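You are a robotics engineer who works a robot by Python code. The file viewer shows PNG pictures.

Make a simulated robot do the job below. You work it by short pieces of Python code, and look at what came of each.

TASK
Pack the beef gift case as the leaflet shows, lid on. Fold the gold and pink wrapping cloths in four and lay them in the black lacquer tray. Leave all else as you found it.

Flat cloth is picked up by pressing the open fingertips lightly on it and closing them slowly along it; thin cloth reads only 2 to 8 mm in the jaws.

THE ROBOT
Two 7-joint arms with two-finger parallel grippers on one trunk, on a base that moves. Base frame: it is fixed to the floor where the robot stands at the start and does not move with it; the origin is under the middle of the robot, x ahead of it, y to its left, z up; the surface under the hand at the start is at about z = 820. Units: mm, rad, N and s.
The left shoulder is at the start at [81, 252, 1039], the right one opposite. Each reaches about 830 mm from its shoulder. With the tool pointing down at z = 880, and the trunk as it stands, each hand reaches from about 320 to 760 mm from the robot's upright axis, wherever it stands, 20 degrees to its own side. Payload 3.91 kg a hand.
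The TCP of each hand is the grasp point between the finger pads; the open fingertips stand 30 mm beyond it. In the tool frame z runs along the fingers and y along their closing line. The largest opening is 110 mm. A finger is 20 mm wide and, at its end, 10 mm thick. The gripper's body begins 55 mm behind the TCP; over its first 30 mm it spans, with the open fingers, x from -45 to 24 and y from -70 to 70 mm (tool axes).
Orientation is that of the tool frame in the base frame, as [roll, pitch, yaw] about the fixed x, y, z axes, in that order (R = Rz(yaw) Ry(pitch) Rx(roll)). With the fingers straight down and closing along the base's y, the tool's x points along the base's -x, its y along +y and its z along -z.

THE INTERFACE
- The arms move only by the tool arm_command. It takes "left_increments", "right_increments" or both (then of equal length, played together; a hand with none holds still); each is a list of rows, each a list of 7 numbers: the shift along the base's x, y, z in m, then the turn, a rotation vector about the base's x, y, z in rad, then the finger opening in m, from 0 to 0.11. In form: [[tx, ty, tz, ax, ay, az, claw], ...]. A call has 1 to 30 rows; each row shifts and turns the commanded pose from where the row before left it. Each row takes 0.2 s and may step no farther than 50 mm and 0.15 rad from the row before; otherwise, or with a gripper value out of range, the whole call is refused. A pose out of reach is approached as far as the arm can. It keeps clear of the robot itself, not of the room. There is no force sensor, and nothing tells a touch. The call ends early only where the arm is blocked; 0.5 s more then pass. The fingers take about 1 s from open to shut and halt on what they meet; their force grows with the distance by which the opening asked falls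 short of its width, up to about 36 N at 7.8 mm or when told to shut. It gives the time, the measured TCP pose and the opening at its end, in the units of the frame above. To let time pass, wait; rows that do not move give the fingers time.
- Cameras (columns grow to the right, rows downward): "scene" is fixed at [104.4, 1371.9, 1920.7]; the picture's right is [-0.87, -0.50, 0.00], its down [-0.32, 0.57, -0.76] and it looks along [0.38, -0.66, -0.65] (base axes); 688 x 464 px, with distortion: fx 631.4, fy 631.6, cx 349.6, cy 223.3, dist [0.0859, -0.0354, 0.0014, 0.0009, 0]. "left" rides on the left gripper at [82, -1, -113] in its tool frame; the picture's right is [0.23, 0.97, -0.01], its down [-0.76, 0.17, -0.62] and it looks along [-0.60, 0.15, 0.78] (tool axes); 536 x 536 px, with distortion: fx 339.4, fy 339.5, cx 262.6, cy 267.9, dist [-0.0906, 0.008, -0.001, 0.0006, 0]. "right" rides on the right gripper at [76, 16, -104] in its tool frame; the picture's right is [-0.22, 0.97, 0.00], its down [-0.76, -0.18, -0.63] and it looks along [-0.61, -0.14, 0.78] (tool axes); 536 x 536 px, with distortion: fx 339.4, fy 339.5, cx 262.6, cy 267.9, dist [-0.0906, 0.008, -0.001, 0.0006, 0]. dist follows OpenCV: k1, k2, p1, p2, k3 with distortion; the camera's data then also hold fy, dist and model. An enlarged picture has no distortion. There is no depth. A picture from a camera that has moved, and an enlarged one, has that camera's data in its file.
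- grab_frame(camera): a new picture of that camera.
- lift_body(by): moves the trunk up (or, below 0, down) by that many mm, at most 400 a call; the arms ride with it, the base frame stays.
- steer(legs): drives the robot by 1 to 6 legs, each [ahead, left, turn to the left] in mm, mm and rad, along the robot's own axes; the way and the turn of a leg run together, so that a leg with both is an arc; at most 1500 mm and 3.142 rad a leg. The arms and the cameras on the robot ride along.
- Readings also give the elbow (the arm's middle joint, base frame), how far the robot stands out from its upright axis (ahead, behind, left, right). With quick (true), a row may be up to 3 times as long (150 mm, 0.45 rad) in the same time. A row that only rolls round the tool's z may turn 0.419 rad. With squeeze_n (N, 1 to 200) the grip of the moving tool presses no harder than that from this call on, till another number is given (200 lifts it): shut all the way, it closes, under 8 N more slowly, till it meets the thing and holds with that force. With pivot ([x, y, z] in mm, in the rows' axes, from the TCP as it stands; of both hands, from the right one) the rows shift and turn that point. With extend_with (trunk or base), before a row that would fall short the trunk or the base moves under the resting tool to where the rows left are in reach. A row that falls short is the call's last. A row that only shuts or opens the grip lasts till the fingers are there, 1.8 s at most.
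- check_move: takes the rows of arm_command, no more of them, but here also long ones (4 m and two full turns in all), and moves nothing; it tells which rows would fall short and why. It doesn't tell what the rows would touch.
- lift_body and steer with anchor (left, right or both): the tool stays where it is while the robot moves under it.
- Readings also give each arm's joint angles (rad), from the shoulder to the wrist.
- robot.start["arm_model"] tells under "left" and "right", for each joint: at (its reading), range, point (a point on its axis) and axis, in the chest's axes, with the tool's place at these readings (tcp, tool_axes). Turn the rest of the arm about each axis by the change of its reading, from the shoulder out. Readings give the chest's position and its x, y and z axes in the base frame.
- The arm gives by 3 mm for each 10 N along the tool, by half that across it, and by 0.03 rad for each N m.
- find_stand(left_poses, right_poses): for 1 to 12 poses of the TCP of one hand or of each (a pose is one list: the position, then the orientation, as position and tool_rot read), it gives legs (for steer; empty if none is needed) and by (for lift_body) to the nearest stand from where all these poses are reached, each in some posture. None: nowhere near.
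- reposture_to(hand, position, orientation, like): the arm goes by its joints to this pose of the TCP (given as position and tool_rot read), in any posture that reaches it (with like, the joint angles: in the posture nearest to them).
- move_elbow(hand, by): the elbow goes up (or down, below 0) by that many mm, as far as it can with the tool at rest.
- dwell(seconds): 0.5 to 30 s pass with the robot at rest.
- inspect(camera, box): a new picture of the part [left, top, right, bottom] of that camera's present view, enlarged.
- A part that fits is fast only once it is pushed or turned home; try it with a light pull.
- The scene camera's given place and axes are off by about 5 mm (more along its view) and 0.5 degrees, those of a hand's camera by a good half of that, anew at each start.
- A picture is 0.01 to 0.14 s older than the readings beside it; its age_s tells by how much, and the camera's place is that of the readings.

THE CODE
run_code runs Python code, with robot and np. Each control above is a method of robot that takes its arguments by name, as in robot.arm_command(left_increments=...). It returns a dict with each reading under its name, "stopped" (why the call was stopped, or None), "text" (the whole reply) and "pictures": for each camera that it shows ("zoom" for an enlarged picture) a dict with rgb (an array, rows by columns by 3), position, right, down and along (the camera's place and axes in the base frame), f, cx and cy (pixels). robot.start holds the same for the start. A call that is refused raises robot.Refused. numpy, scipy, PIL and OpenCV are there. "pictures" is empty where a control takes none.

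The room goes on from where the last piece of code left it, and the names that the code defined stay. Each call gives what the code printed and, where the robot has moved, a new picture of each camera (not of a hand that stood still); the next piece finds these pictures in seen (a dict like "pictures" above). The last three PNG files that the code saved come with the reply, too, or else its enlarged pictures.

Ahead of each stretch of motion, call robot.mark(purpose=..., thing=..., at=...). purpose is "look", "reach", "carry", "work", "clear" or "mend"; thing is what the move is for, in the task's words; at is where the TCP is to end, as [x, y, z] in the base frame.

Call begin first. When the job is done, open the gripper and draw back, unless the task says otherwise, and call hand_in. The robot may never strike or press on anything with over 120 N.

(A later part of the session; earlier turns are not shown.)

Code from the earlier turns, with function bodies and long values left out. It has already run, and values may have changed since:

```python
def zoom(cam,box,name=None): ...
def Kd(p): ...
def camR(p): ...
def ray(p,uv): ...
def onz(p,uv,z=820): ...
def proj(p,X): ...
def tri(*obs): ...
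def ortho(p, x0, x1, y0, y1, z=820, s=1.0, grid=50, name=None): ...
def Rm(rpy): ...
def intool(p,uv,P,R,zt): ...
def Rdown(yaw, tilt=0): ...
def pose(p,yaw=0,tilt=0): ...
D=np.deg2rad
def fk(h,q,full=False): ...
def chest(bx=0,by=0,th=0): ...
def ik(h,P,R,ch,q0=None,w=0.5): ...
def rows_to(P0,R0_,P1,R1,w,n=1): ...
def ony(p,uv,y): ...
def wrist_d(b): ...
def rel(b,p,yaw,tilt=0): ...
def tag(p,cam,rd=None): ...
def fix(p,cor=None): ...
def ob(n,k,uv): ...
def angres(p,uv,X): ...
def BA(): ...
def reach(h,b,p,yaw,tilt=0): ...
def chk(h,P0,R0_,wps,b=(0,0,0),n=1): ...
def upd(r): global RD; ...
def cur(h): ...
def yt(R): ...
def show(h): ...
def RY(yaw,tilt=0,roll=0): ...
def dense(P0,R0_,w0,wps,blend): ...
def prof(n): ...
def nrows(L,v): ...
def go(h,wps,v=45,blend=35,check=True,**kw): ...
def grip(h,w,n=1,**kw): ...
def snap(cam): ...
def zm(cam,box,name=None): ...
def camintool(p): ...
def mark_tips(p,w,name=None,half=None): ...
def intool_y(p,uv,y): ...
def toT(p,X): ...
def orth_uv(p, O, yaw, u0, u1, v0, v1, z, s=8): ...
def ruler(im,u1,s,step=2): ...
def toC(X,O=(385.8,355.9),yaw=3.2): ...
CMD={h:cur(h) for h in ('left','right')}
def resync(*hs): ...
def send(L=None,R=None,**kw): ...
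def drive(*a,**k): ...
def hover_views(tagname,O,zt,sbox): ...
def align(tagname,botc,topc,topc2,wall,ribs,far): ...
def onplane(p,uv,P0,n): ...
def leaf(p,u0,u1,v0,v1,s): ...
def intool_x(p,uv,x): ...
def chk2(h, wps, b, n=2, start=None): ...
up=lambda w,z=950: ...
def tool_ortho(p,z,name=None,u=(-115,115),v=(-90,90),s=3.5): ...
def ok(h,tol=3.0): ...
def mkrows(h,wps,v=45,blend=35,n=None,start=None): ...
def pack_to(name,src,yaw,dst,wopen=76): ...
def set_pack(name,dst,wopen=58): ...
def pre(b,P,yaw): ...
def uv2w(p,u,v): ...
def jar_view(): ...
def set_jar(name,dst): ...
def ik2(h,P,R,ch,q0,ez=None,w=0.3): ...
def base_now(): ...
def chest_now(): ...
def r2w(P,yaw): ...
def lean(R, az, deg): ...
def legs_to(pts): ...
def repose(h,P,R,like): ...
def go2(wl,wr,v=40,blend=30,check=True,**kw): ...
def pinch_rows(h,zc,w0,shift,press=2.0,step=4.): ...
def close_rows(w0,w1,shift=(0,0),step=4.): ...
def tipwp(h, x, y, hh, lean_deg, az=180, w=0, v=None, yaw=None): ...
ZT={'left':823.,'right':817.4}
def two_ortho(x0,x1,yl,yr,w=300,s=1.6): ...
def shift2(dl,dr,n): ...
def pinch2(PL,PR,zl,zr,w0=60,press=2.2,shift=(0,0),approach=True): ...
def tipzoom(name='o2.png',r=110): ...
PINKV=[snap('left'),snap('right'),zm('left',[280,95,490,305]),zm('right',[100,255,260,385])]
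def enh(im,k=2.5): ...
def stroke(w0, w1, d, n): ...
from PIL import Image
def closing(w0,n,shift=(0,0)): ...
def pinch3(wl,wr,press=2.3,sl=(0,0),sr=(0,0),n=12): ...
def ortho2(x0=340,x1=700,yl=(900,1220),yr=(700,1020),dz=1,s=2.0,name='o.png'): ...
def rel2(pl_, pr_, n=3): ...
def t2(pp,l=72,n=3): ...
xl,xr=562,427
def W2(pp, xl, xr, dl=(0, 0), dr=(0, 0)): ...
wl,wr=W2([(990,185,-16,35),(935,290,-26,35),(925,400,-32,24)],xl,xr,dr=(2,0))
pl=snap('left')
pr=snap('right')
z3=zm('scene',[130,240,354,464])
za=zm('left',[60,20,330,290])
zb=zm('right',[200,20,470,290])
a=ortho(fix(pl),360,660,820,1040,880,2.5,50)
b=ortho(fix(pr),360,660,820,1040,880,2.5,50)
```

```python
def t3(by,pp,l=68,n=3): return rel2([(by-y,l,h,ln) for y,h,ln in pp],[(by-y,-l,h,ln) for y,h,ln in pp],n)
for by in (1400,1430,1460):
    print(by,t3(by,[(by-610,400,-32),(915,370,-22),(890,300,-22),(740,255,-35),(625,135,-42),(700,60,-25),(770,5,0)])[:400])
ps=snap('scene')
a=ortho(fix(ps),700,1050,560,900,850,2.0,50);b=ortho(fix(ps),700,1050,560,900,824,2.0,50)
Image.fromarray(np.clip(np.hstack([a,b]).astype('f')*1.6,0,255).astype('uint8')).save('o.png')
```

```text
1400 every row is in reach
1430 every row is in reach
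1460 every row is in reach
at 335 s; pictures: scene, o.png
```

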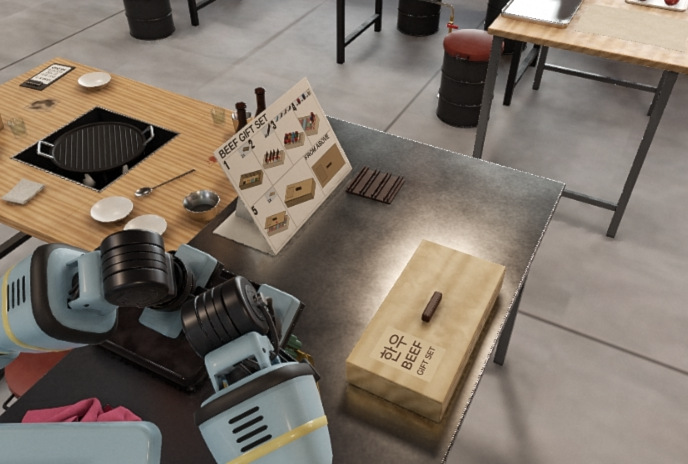

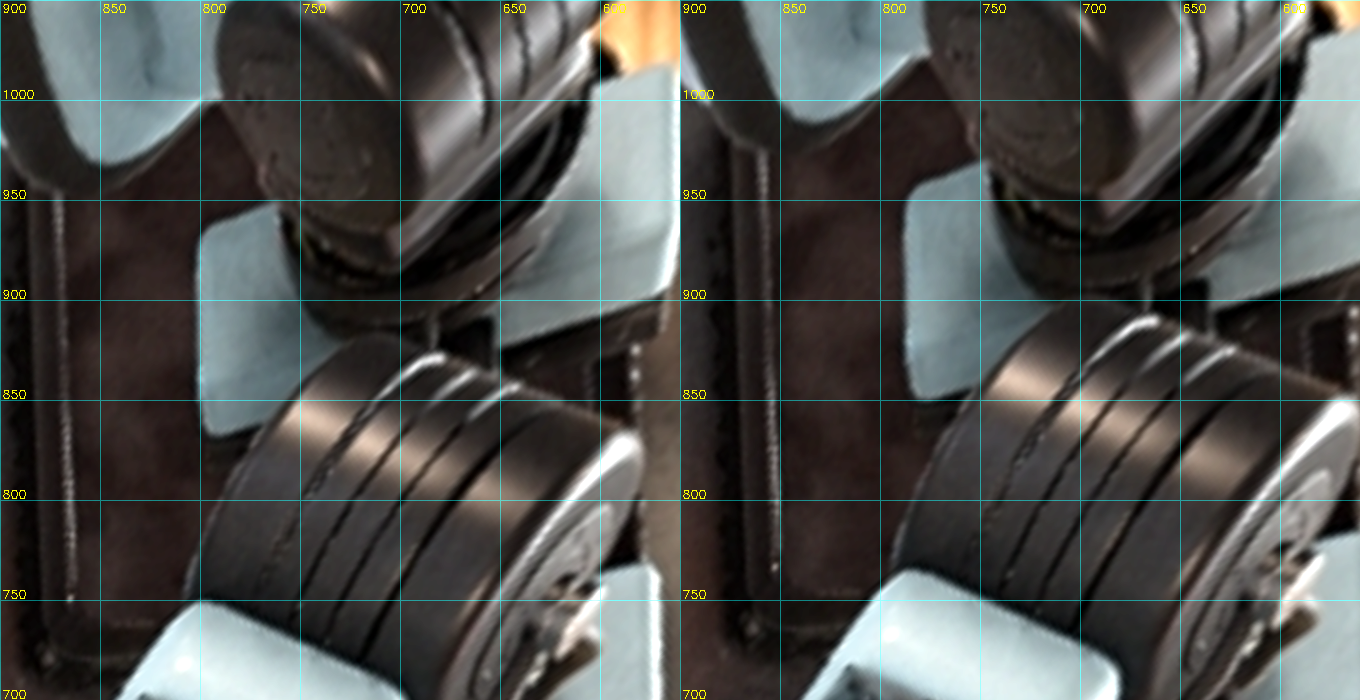

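```python
q=[p for p in PINKV if p['rgb'].shape[0]==536][-2]
print(q['P'])
for uv in [(318,98),(306,110),(301,140),(330,100)]: print(uv,onz(fix(q),uv,0).round())
for uv in [(388,127),(352,180),(385,190),(405,140)]: print(uv,onz(fix(q),uv,480).round())
```

```text
[ 604.7 1131.8 1222.8]
(318, 98) [1909.  937.    0.]
(306, 110) [1852.  872.    0.]
(301, 140) [1884.  714.    0.]
(330, 100) [2001.  936.    0.]
(388, 127) [1852.  974.  480.]
(352, 180) [1762.  734.  480.]
(385, 190) [2075.  663.  480.]
(405, 140) [2032.  924.  480.]
at 335 s; pictures: none, as the robot has not moved
```

```python
robot.mark(purpose='carry',thing='gold cloth',at=[935,860,1248])
drive(866,1455,-91);show('left');show('right');print(base_now())
pl=snap('left');pr=snap('right');ps=snap('scene')
z3=zm('scene',[0,200,264,464]);Image.fromarray(z3['rgb']).save('s.png')
```

```text
t: 339.3
left_position: [937.8, 859.4, 1248.4]
left_tool_rot: [2.59, 0.0, 0.004]
left_width: 3.1
left_joint angles: [2.834, 0.216, -1.464, 1.07, 1.606, -1.756, -0.684]
left_elbow: [1152.2, 1112.0, 1249.0]
right_position: [803.3, 860.6, 1243.1]
right_tool_rot: [-2.585, 0.002, -3.131]
right_width: 2.5
right_joint angles: [2.819, 0.138, -1.45, 1.018, 1.602, -1.724, -0.709]
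right_elbow: [590.0, 1120.1, 1247.0]
trunk travel left (down, up): [-300.0, 214.0]
robot x, y, heading: [865.3, 1457.4, -1.594]
stands out: [620.0, 320.0, 360.0, 340.0]
chest position: [864.3, 1391.9, 1050.1]
chest axes: [[-0.0191, -0.8327, -0.5534], [0.9997, -0.0233, 0.0005], [-0.0133, -0.5532, 0.8329]]
left [ 937.8  859.4 1248.4] yaw/tilt/roll [-179.8   -0.    31.6] w 3.1 q [2.83, 0.22, -1.46, 1.07, 1.61, -1.76, -0.68] t 339.3
right [ 803.3  860.6 1243.1] yaw/tilt/roll [  0.6   0.1 -31.9] w 2.5 q [2.82, 0.14, -1.45, 1.02, 1.6, -1.72, -0.71] t 339.3
(865.3, 1457.4, np.float64(-91.32947254385323))
at 340 s; pictures: scene, right, left, s.png
```

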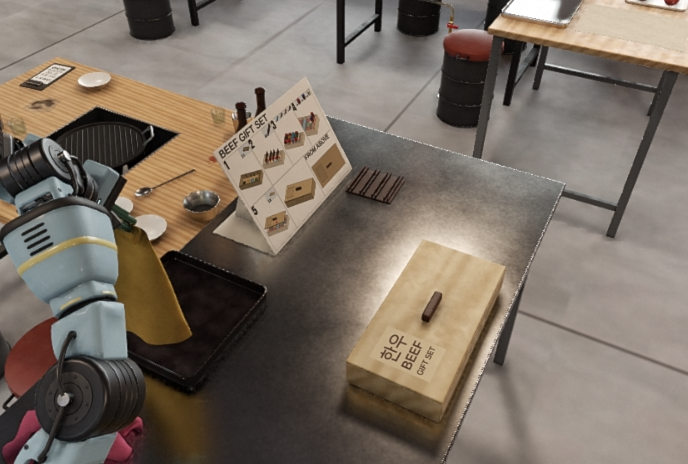

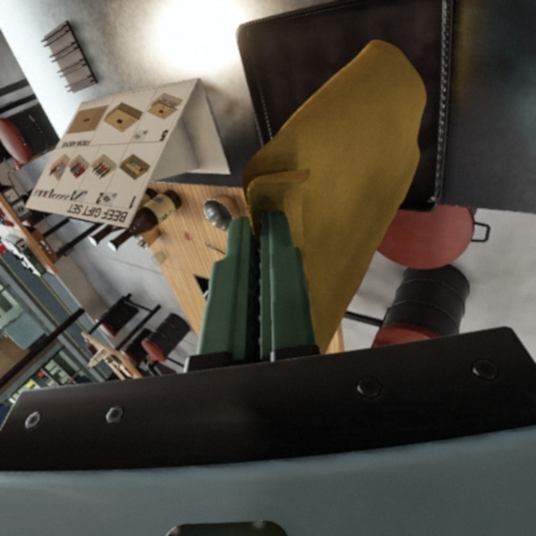

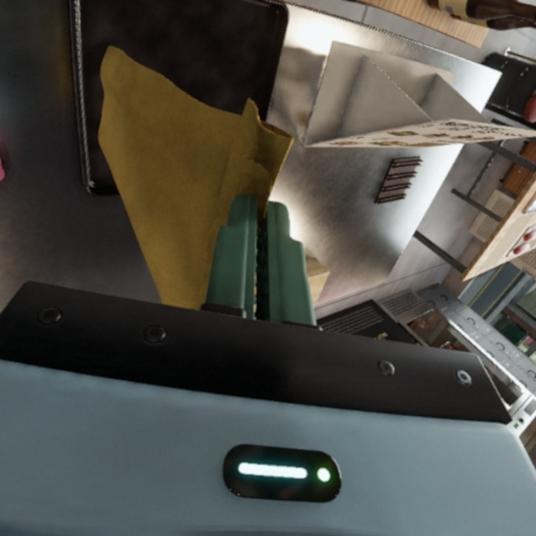

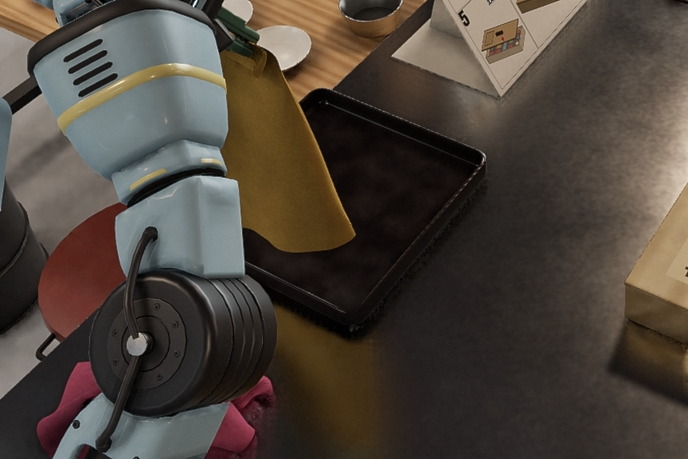

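```python
print(z3['rgb'].shape)
print('fold corner',tri((fix(pr),(376,40)),(fix(ps),(191,335))))
print('bulge',tri((fix(pr),(425,100)),(fix(ps),(160,345))))
a=ortho(fix(pl),700,1060,560,900,851,1.8,50);b=ortho(fix(pr),700,1060,560,900,847,1.8,50)
Image.fromarray(np.clip(np.hstack([a,b]).astype('f')*1.5,0,255).astype('uint8')).save('o.png')
```

```text
(459, 688, 3)
fold corner (array([778.3, 800. , 896.7]), [0.7, 0.7])
bulge (array([846.5, 839.4, 861.1]), [10.8, 10.8])
at 340 s; pictures: o.png
```

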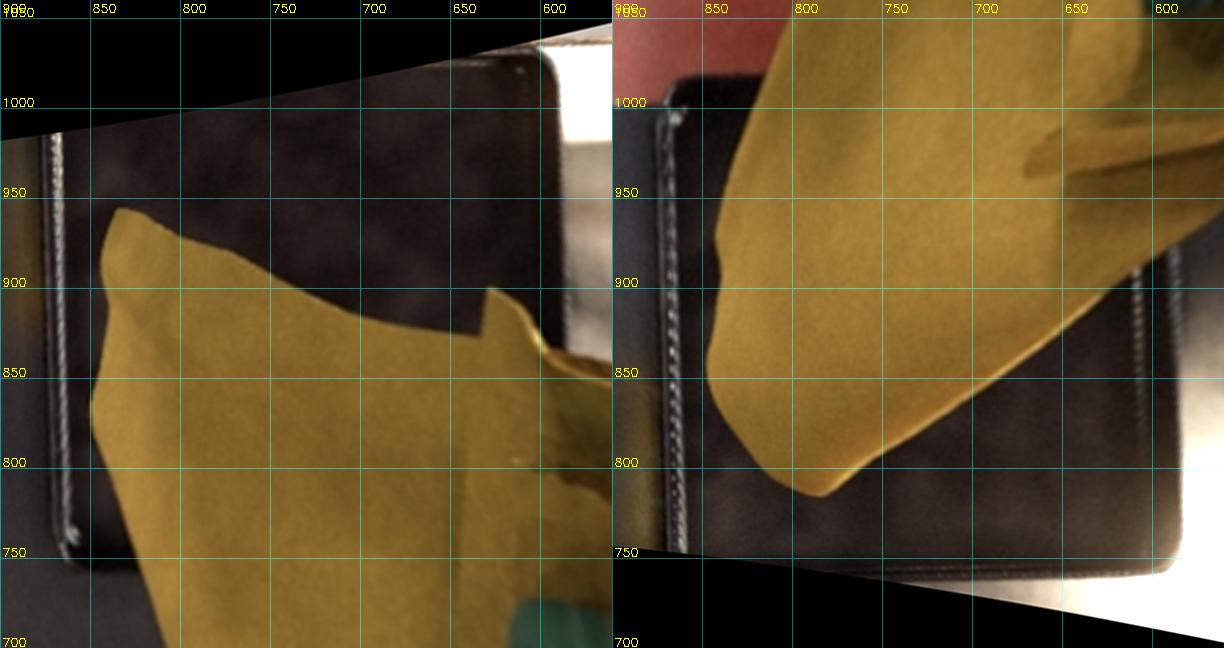

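```python
xl,xr=941,806.5
wl,wr=W2([(915,392,-25,25),(932,350,-22,16),(885,305,-23,20),(800,268,-29,22)],xl,xr,dr=(2,0))
robot.mark(purpose='work',thing='gold cloth',at=wl[-1][0].tolist())
go2(wl,wr,v=22,blend=15)
def sc(box=(40,200,304,464),name='s.png',g=1.3):
    z=zm('scene',list(box));Image.fromarray(np.clip(z['rgb'].astype('f')*g,0,255).astype('uint8')).save(name);return z
sc((60,230,280,420))
```

```text
left [ 941.3  814.7 1116.8] yaw/tilt/roll [179.9  -0.1  29.1] w 3.1 q [2.61, 0.3, -1.52, 1.27, 1.5, -1.6, -0.59] t 343.2
right [ 807.9  817.  1111.7] yaw/tilt/roll [  0.1  -0.2 -29.1] w 2.5 q [2.6, 0.2, -1.52, 1.19, 1.5, -1.58, -0.6] t 343.2
at 343 s; pictures: scene, right, left, s.png
```

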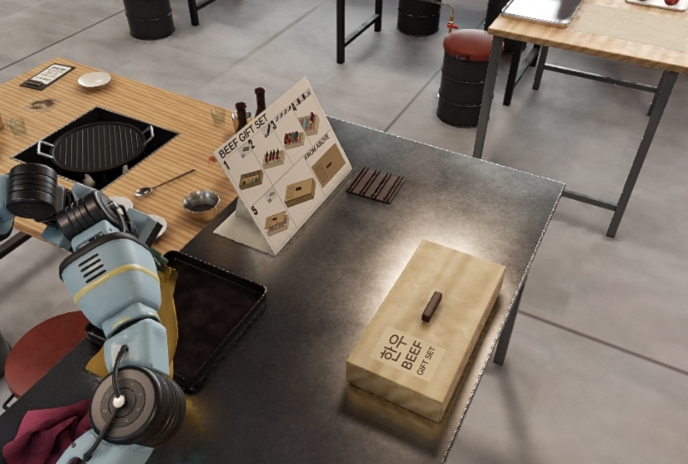

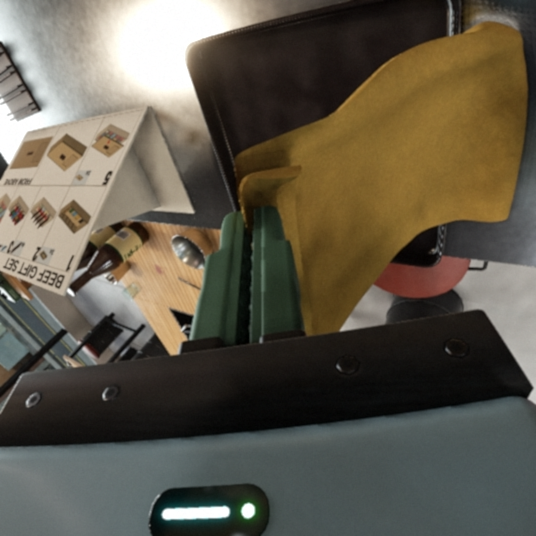

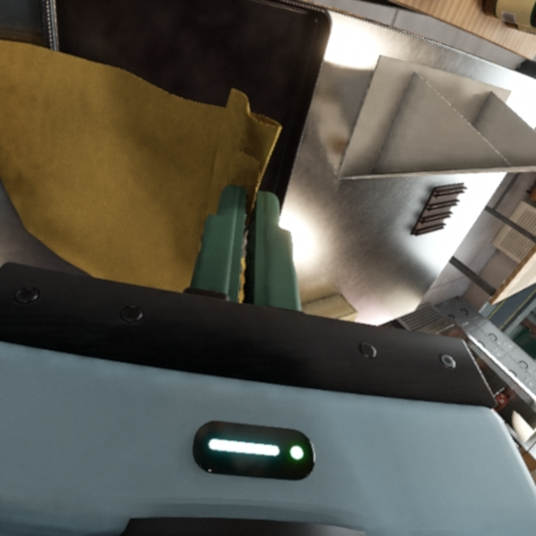

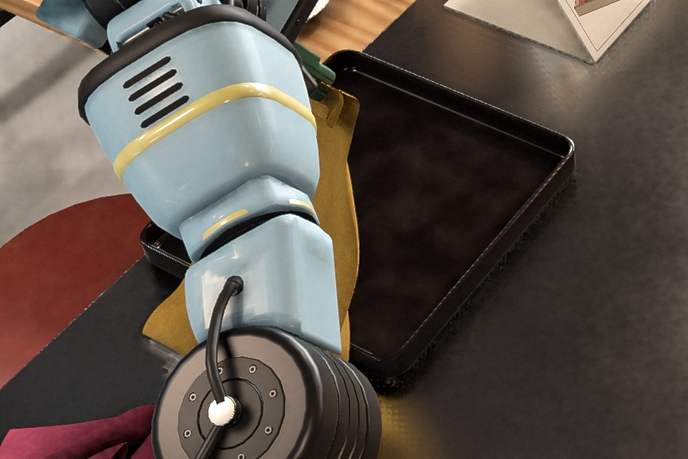

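```python
wl,wr=W2([(725,262,-35,16)],xl,xr,dr=(2,0))
go2(wl,wr,v=16,blend=0)
sc((60,230,280,420))
def trayortho(dz=6,name='o.png',y=(560,940),x=(700,1060),s=1.8,g=1.3,e=1.6):
    pl=snap('left');pr=snap('right')
    a=ortho(fix(pl),*x,*y,ZT['left']+dz,s,50);b=ortho(fix(pr),*x,*y,ZT['right']+dz,s,50)
    Image.fromarray(np.clip(enh(np.hstack([a,b]),e).astype('f')*g,0,255).astype('uint8')).save(name);return pl,pr
pl,pr=trayortho(15)
```

```text
left [ 941.9  742.3 1109.4] yaw/tilt/roll [-179.8    0.1   34.8] w 2.8 q [2.57, 0.19, -1.57, 0.99, 1.42, -1.44, -0.74] t 344.9
right [ 808.1  744.1 1104.2] yaw/tilt/roll [ -0.1  -0.1 -34.9] w 2.5 q [2.55, 0.07, -1.56, 0.88, 1.42, -1.42, -0.77] t 344.9
at 345 s; pictures: scene, right, left, s.png, o.png
```

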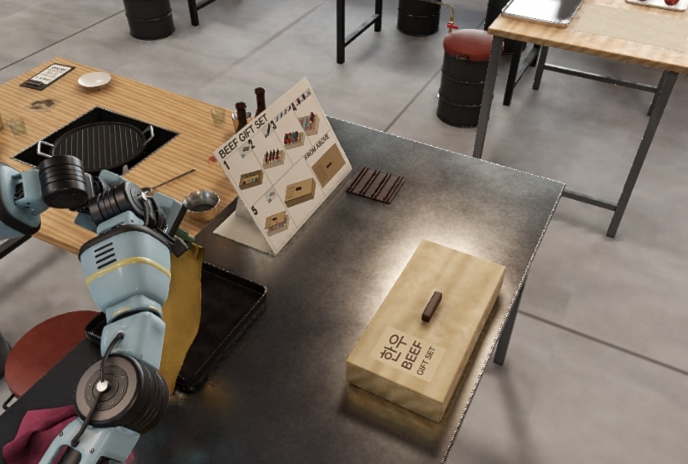

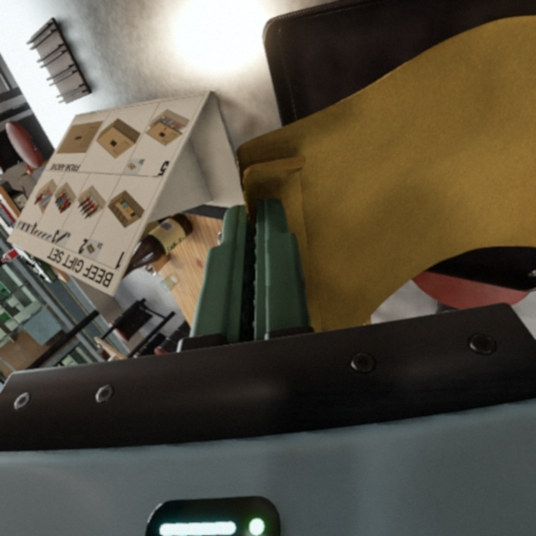

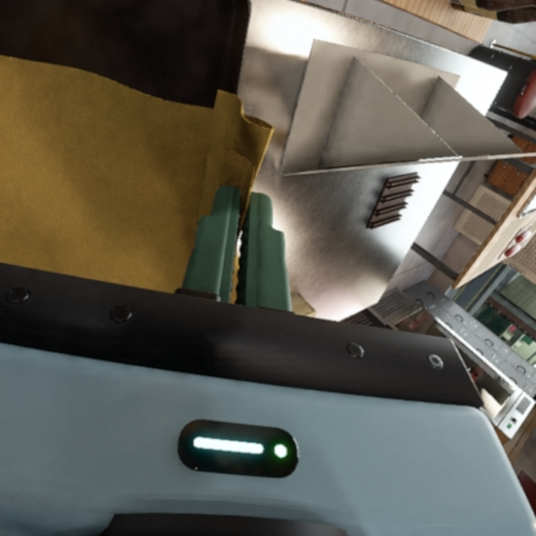

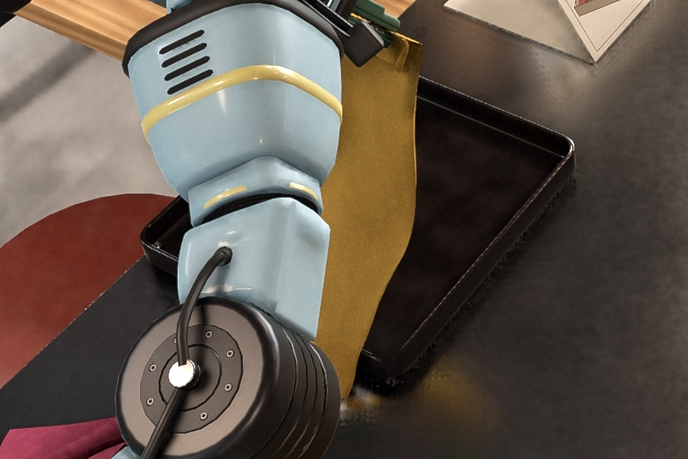

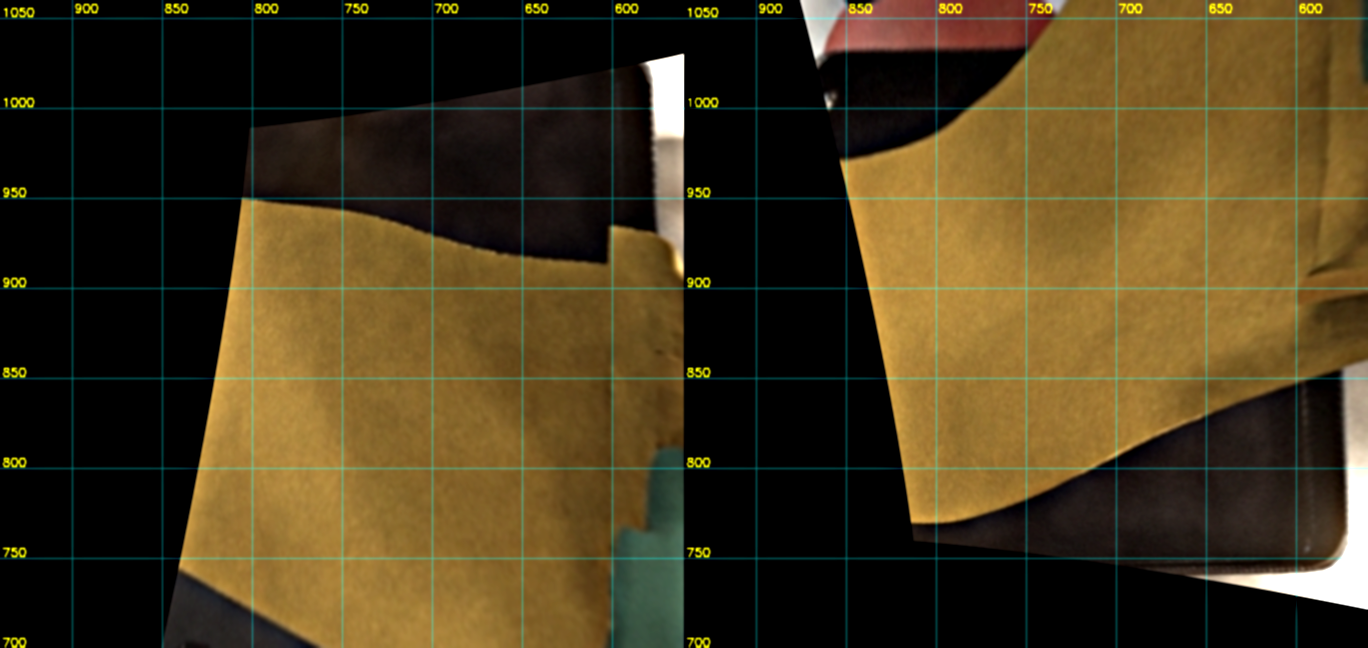

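```python
xl,xr=953,818.5
wl,wr=W2([(665,205,-38,18),(612,162,-42,14)],xl,xr,dr=(2,0))
go2(wl,wr,v=18,blend=10)
sc((60,230,280,420))
pl,pr=trayortho(8)
```

```text
Traceback (most recent call last):
  File "code155", line 4, in <module>
    go2(wl,wr,v=18,blend=10)
    ~~~^^^^^^^^^^^^^^^^^^^^^
  File "code96", line 7, in go2
    if 'every row' not in t: raise RuntimeError(t)
                             ^^^^^^^^^^^^^^^^^^^^^
RuntimeError: right hand would fall short: row 7, 8, 9, 10 (row 7: the arm would meet the robot's body; short by 13.0 mm and 0.017 rad; no clear posture reaches the last pose from here; it does with the base 100.0 mm ahead and 0.0 to the left; with extend_with the robot looks for a place from which the rows are in reach)
at 345 s; pictures: scene
```

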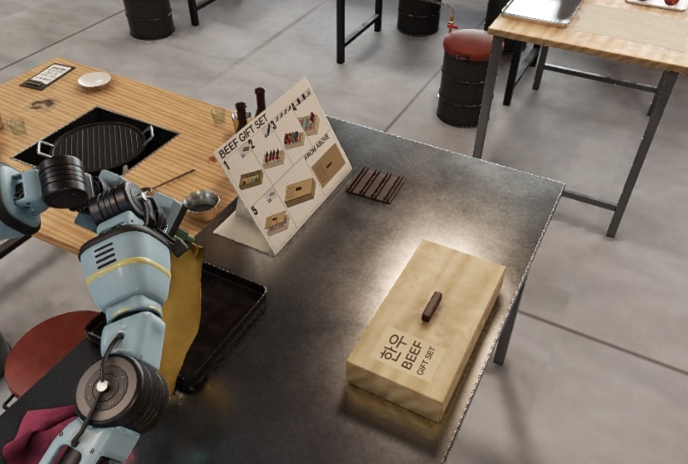

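```python
def chk(wl,wr,v=18,blend=10):
    n=max(len(mkrows('left',wl,v,blend)),len(mkrows('right',wr,v,blend)))
    return robot.check_move(left_increments=mkrows('left',wl,v,blend,n),right_increments=mkrows('right',wr,v,blend,n))['text'][:260]
for xs in (0,8):
  for ln in (-48,-55,-62):
    print(xs,ln,chk(*W2([(665,205,ln+8,18),(612,162,ln,14)],941+xs,806.5+xs,dr=(2,0))))
```

```text
0 -48 every row is in reach
0 -55 every row is in reach
0 -62 every row is in reach
8 -48 right hand would fall short: row 10 (row 10: the arm would meet the robot's body; short by 4.0 mm and 0.017 rad; no clear posture reaches the last pose from here; it does with the base 100.0 mm ahead and 0.0 to the left; it does with the tool turned by [-0.524
8 -55 every row is in reach
8 -62 every row is in reach
at 345 s; pictures: scene
```

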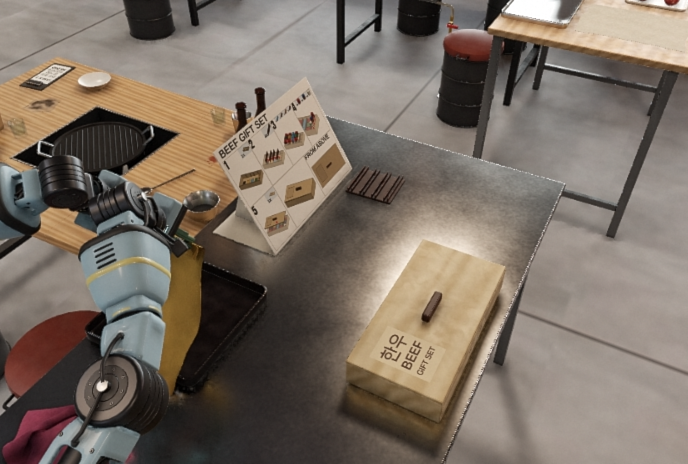

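```python
xl,xr=949,814.5
wl,wr=W2([(665,205,-47,18),(612,162,-55,14)],xl,xr,dr=(2,0))
go2(wl,wr,v=18,blend=10)
sc((60,230,280,420))
pl,pr=trayortho(8)
```

```text
left [ 950.   636.4 1002.3] yaw/tilt/roll [179.6   0.1  55. ] w 2.8 q [2.34, 0.17, -1.7, 0.88, 1.03, -0.94, -0.6] t 347.9
right [816.5 639.  996.6] yaw/tilt/roll [ -0.1  -0.2 -54.9] w 2.5 q [2.31, -0.04, -1.68, 0.66, 1.05, -0.92, -0.66] t 347.9
at 348 s; pictures: scene, right, left, s.png, o.png
```

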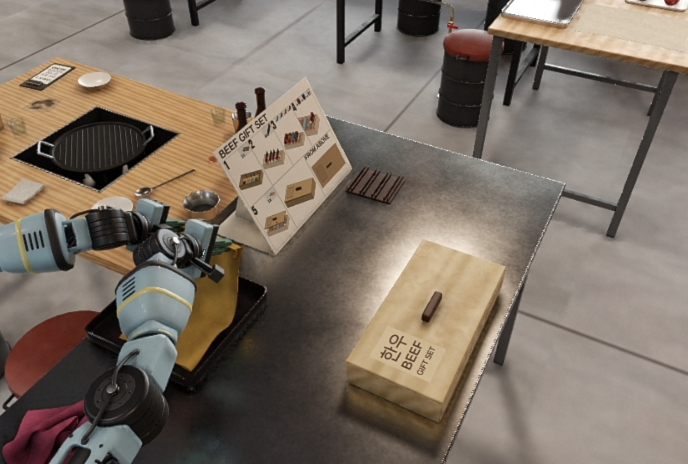

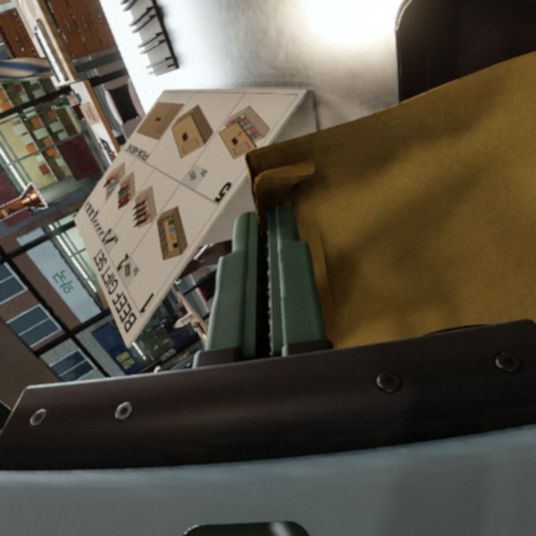

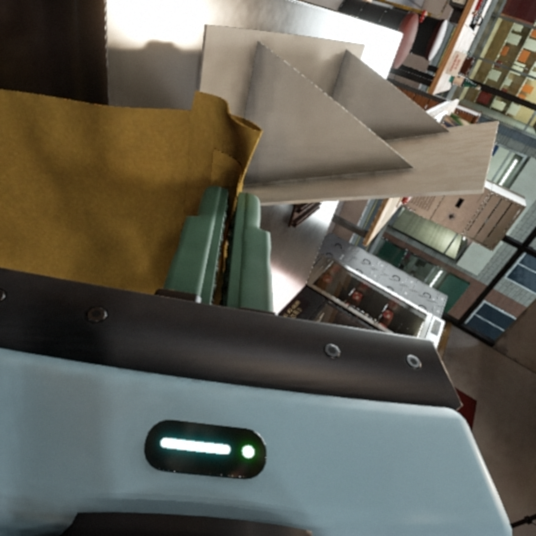

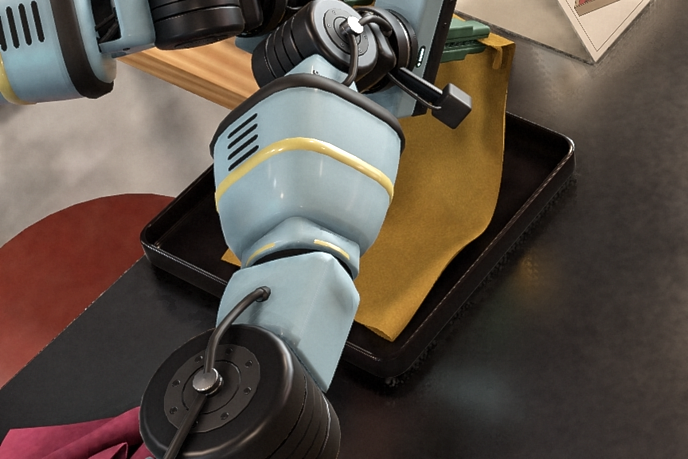

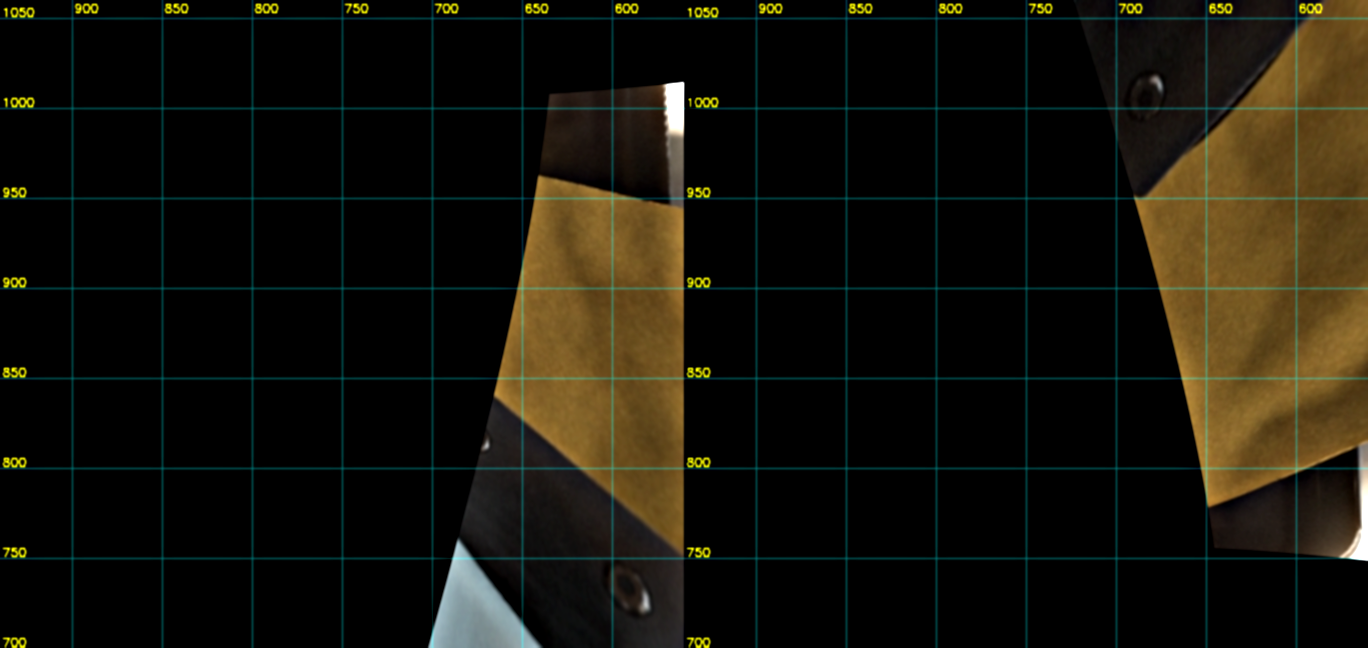

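```python
z=sc((110,290,230,390),g=1.5)
ps=snap('scene')
for zz in (826,835,845): print(zz,onz(fix(ps),(60+392*220/688,230+341*220/688+ (190-459*220/688)/2),zz))
a=ortho(fix(ps),700,1050,560,900,828,2.0,50)
Image.fromarray(np.clip(a.astype('f')*1.6,0,255).astype('uint8')).save('o.png')
```

```text
826 [789.9 818.1 826. ]
835 [784.3 822.6 835. ]
845 [778.  827.7 845. ]
at 348 s; pictures: s.png, o.png
```

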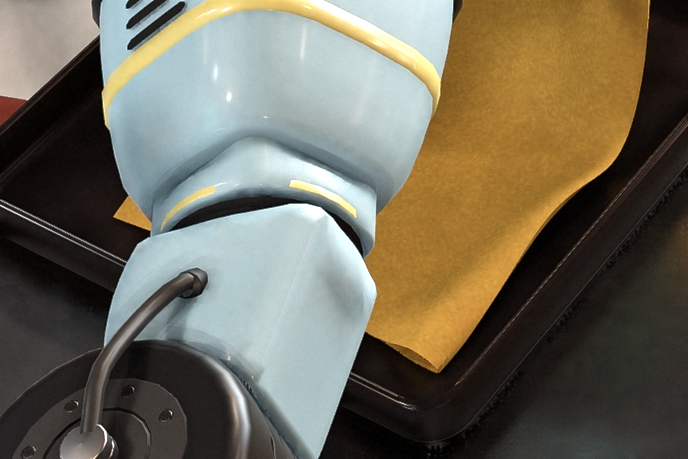

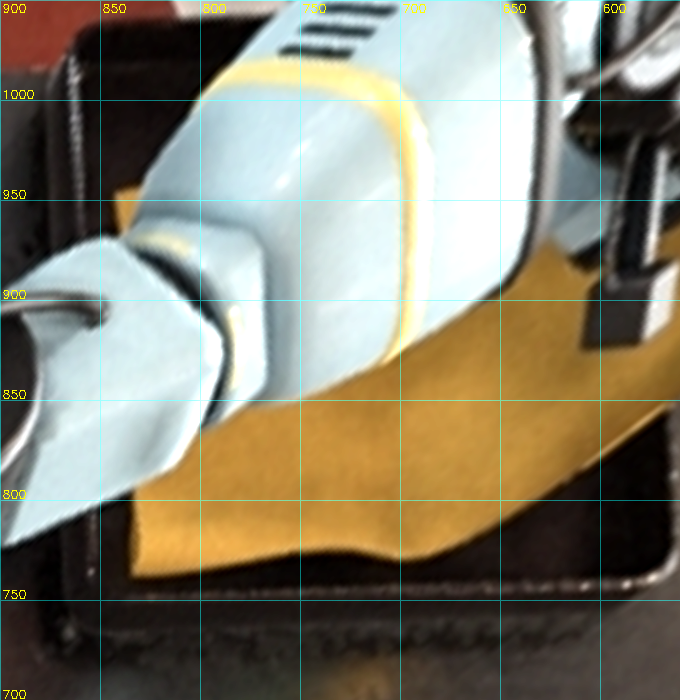

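```python
pp=[(628,138,-47,12),(642,120,-40,14),(690,76,-20,18),(742,38,-3,14)]
xsL=[940,936,926,917];xsR=[x-134 for x in xsL]
wl=[tipwp('left',x,y+2,h,a,az=90,v=v) for x,(y,h,a,v) in zip(xsL,pp)];wr=[tipwp('right',x,y,h,a,az=90,v=v) for x,(y,h,a,v) in zip(xsR,pp)]
robot.mark(purpose='work',thing='gold cloth',at=[917,770,862])
go2(wl,wr,v=18,blend=6)
sc((60,230,280,420))
pl,pr=trayortho(8)
```

```text
Traceback (most recent call last):
  File "code159", line 6, in <module>
    go2(wl,wr,v=18,blend=6)
    ~~~^^^^^^^^^^^^^^^^^^^^
  File "code96", line 7, in go2
    if 'every row' not in t: raise RuntimeError(t)
                             ^^^^^^^^^^^^^^^^^^^^^
RuntimeError: right hand would fall short: row 15, 18, 21 (row 15: the arm is stretched; short by 6.0 mm and 0.035 rad; no clear posture reaches the last pose from here; it does with the base 100.0 mm ahead and 0.0 to the left; it does with the tool turned by [-0.524, 0.0, 0.0] rad about the base axes; with extend_with the robot looks for a place from which the rows are in reach)
at 348 s; pictures: scene
```

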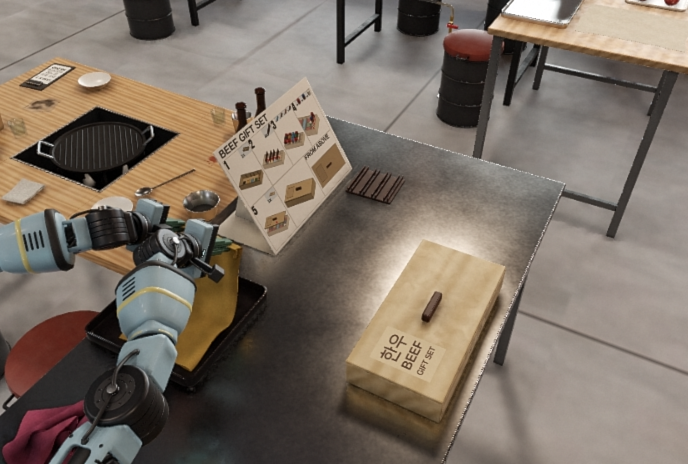

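```python
pp=[(628,138,-50,12),(642,120,-45,14),(690,76,-28,18),(744,38,-9,14)]
wl=[tipwp('left',x,y+2,h,a,az=90,v=v) for x,(y,h,a,v) in zip(xsL,pp)];wr=[tipwp('right',x,y,h,a,az=90,v=v) for x,(y,h,a,v) in zip(xsR,pp)]
print(chk(wl+[tipwp('left',917,771,9,0,az=90,v=10)],wr+[tipwp('right',783,767,9,0,az=90,v=10)],18,6))
go2(wl,wr,v=18,blend=6)
sc((60,230,280,420))
pl,pr=trayortho(8)
```

```text
every row is in reach
left [918.5 750.8 891.5] yaw/tilt/roll [180.    0.2   9.1] w 2.8 q [2.23, 0.04, -1.58, 0.7, 1.52, -1.5, -0.88] t 352.1
right [785.1 748.2 885.1] yaw/tilt/roll [ 0.3  0.1 -9.1] w 2.5 q [2.22, -0.0, -1.58, 0.62, 1.53, -1.48, -0.97] t 352.1
at 352 s; pictures: scene, right, left, s.png, o.png
```

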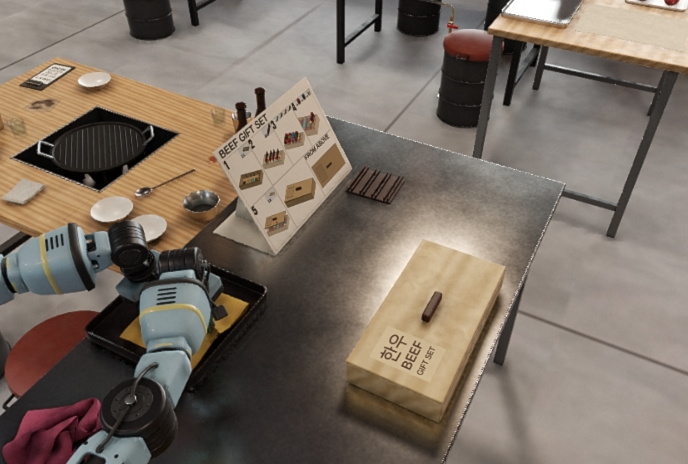

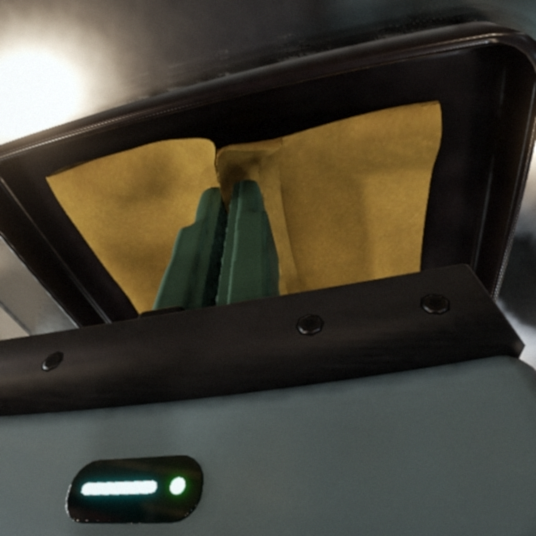

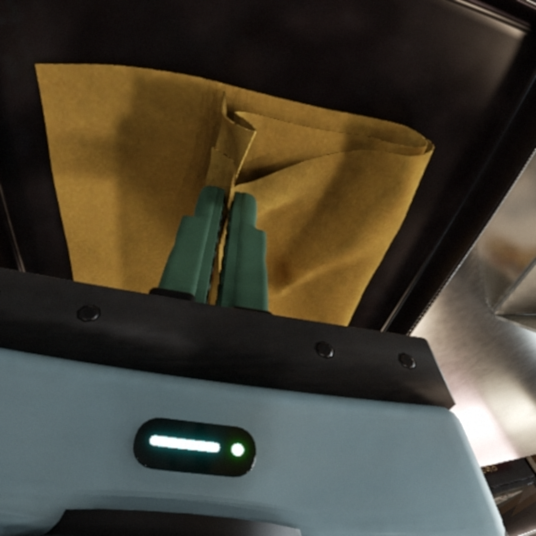

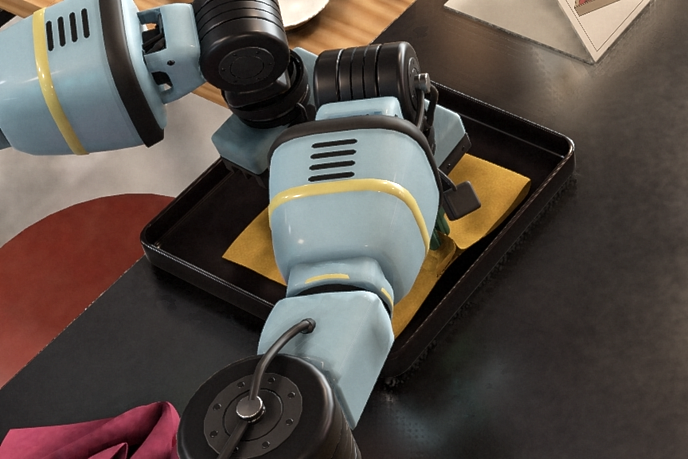

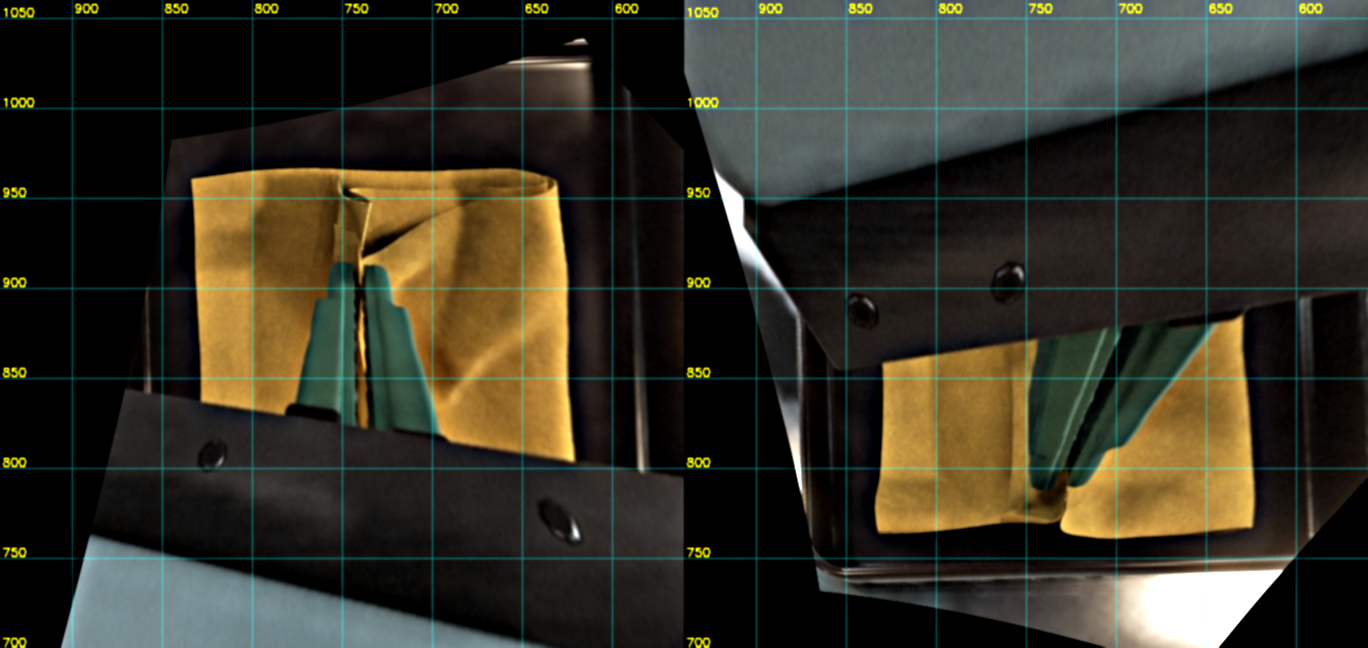

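```python
wl=[tipwp('left',920,761,36,0,az=90,v=8),tipwp('left',920,762,18,0,az=90,v=8),tipwp('left',920,763,9,0,az=90,v=3)]
wr=[tipwp('right',786,760,36,0,az=90,v=8),tipwp('right',786,761,18,0,az=90,v=8),tipwp('right',786,762,9,0,az=90,v=3)]
go2(wl,wr,v=8,blend=0)
print(cur('left')[0]-CMD['left'][0],cur('right')[0]-CMD['right'][0])
tipzoom('o2.png',130)
```

```text
Traceback (most recent call last):
  File "code161", line 4, in <module>
    go2(wl,wr,v=8,blend=0)
    ~~~^^^^^^^^^^^^^^^^^^^
  File "code96", line 7, in go2
    if 'every row' not in t: raise RuntimeError(t)
                             ^^^^^^^^^^^^^^^^^^^^^
RuntimeError: right hand would fall short: row 7 (row 7: the arm is stretched; short by 4.0 mm and 0.017 rad; another posture of the arm reaches the last pose; with extend_with the robot looks for a place from which the rows are in reach)
at 352 s; pictures: scene
```

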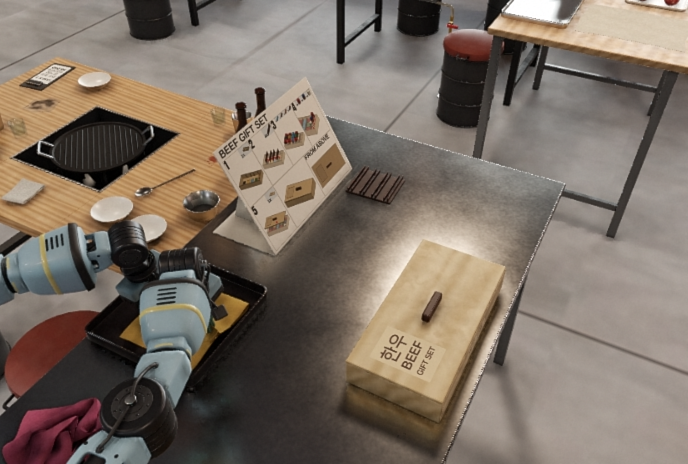

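```python
wl=[tipwp('left',920,761,36,-2,az=90,v=8),tipwp('left',920,763,18,-1,az=90,v=8),tipwp('left',920,764,9,0,az=90,v=3)]
wr=[tipwp('right',786,761,36,-3,az=90,v=8),tipwp('right',786,763,18,-2,az=90,v=8),tipwp('right',786,764,9,-1.5,az=90,v=3)]
go2(wl,wr,v=8,blend=0)
print(cur('left')[0]-CMD['left'][0],cur('right')[0]-CMD['right'][0])
tipzoom('o2.png',130)
```

```text
left [921.3 763.7 863.5] yaw/tilt/roll [179.8   0.2   0.1] w 2.8 q [2.18, -0.06, -1.55, 0.48, 1.56, -1.59, -1.01] t 355.0
right [788.  764.8 857.4] yaw/tilt/roll [ 0.  -0.  -1.6] w 2.5 q [2.17, -0.07, -1.56, 0.49, 1.55, -1.56, -1.04] t 355.0
[ 1.3 -0.3  1.5] [2. 0. 1.]
at 355 s; pictures: scene, right, left, o2.png
```

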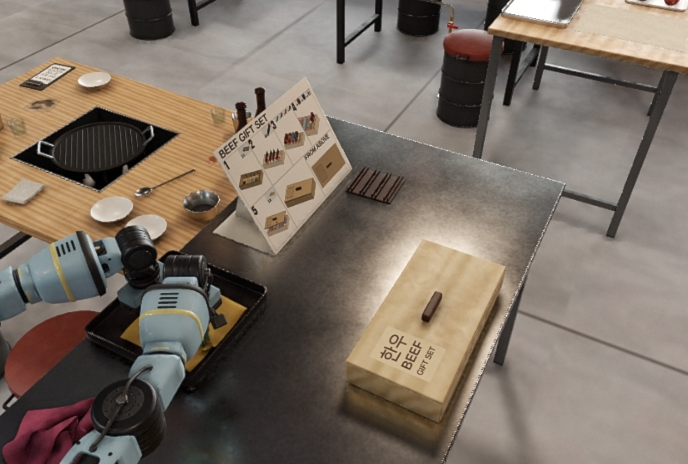

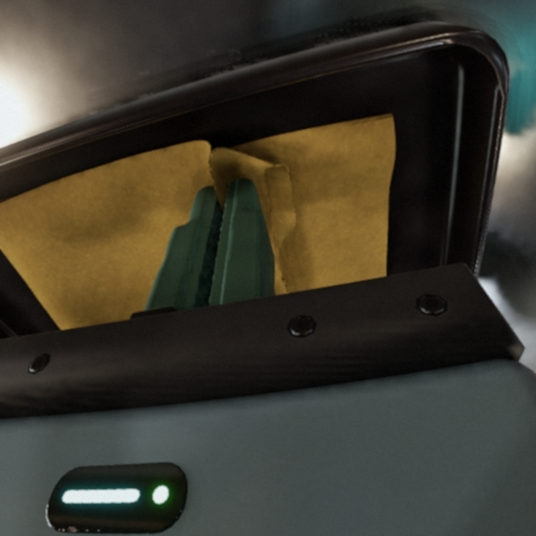

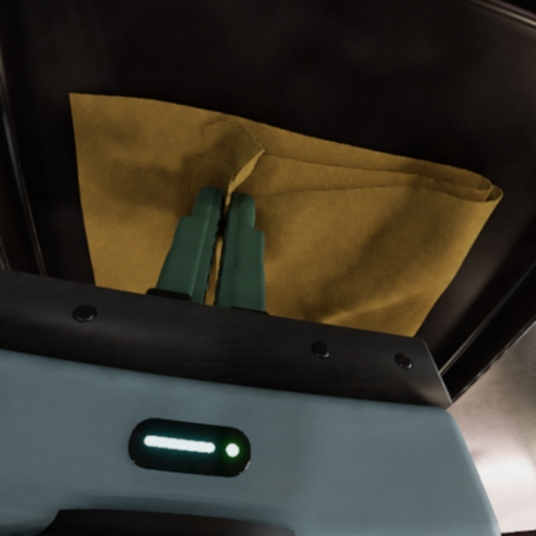

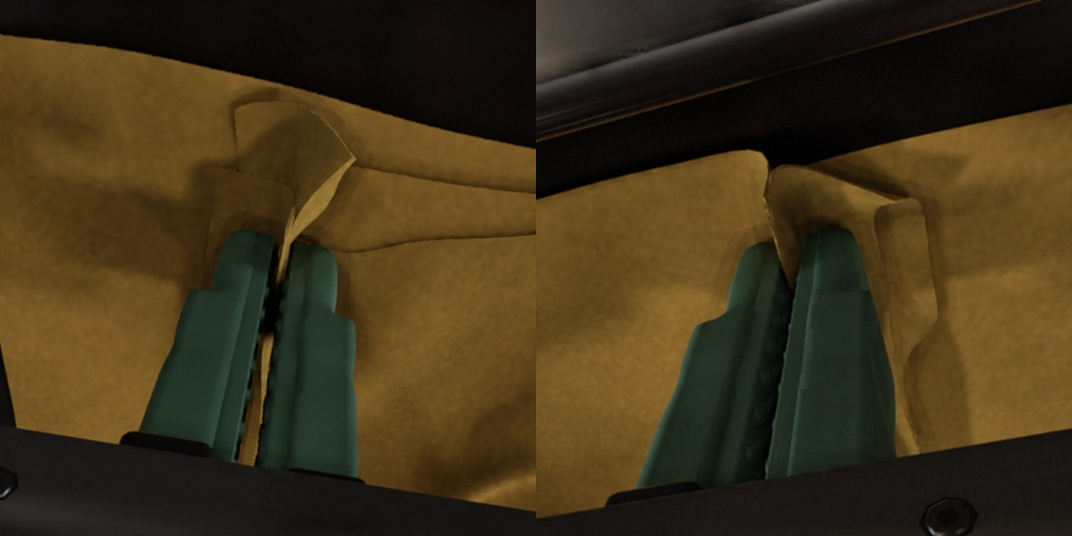

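```python
wl=[tipwp('left',920,764,7.2,0.3,az=90,v=3)];wr=[tipwp('right',786,764.5,7.0,-0.8,az=90,v=3)]
go2(wl,wr,v=3,blend=0,check=False)
print(cur('left')[0]-CMD['left'][0],cur('right')[0]-CMD['right'][0])
```

```text
left [921.3 764.  863. ] yaw/tilt/roll [179.7   0.2   0.3] w 2.8 q [2.17, -0.05, -1.55, 0.49, 1.56, -1.59, -1.01] t 355.6
right [788.3 764.6 855.9] yaw/tilt/roll [ 0.1 -0.  -1. ] w 2.5 q [2.17, -0.1, -1.56, 0.43, 1.56, -1.57, -1.07] t 355.6
[1.3 0.2 2.8] [ 2.3 -0.3  1.5]
at 356 s; pictures: scene
```

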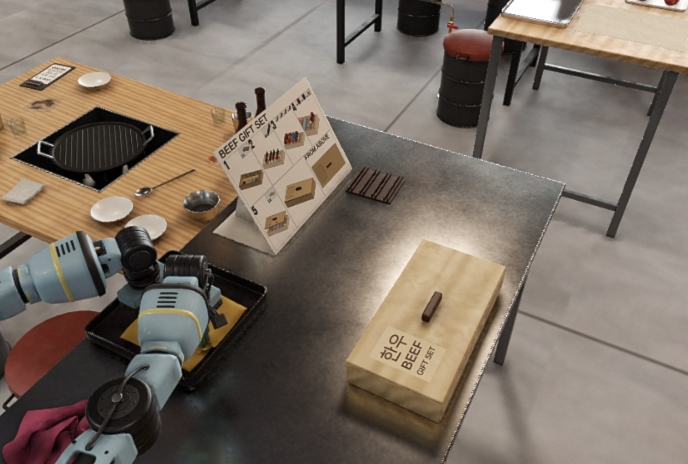

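```python
L=stroke(2,32,(0,15),7);R=stroke(2,32,(0,15),7)
for i in range(3): L[i][3]=D(0.8/3);R[i][3]=D(1.4/3);L[i][2]=0.0006/3;R[i][2]=-0.0007/3
send(L=L,R=R);show('left');show('right');print(cur('left')[0]-CMD['left'][0],cur('right')[0]-CMD['right'][0])
pl,pr=trayortho(9,y=(600,880),x=(730,1010),s=2.4)
```

```text
left [921.8 777.5 861.9] yaw/tilt/roll [179.8   0.1  -0.8] w 31.9 q [2.17, 0.02, -1.54, 0.65, 1.56, -1.61, -0.92] t 357.3
right [788.3 779.4 854.4] yaw/tilt/roll [ 0.1 -0.2  0.3] w 31.6 q [2.16, -0.01, -1.55, 0.62, 1.56, -1.59, -0.96] t 357.3
[ 1.8 -1.3  1.1] [ 2.3 -0.5  0.7]
at 357 s; pictures: scene, right, left, o.png
```

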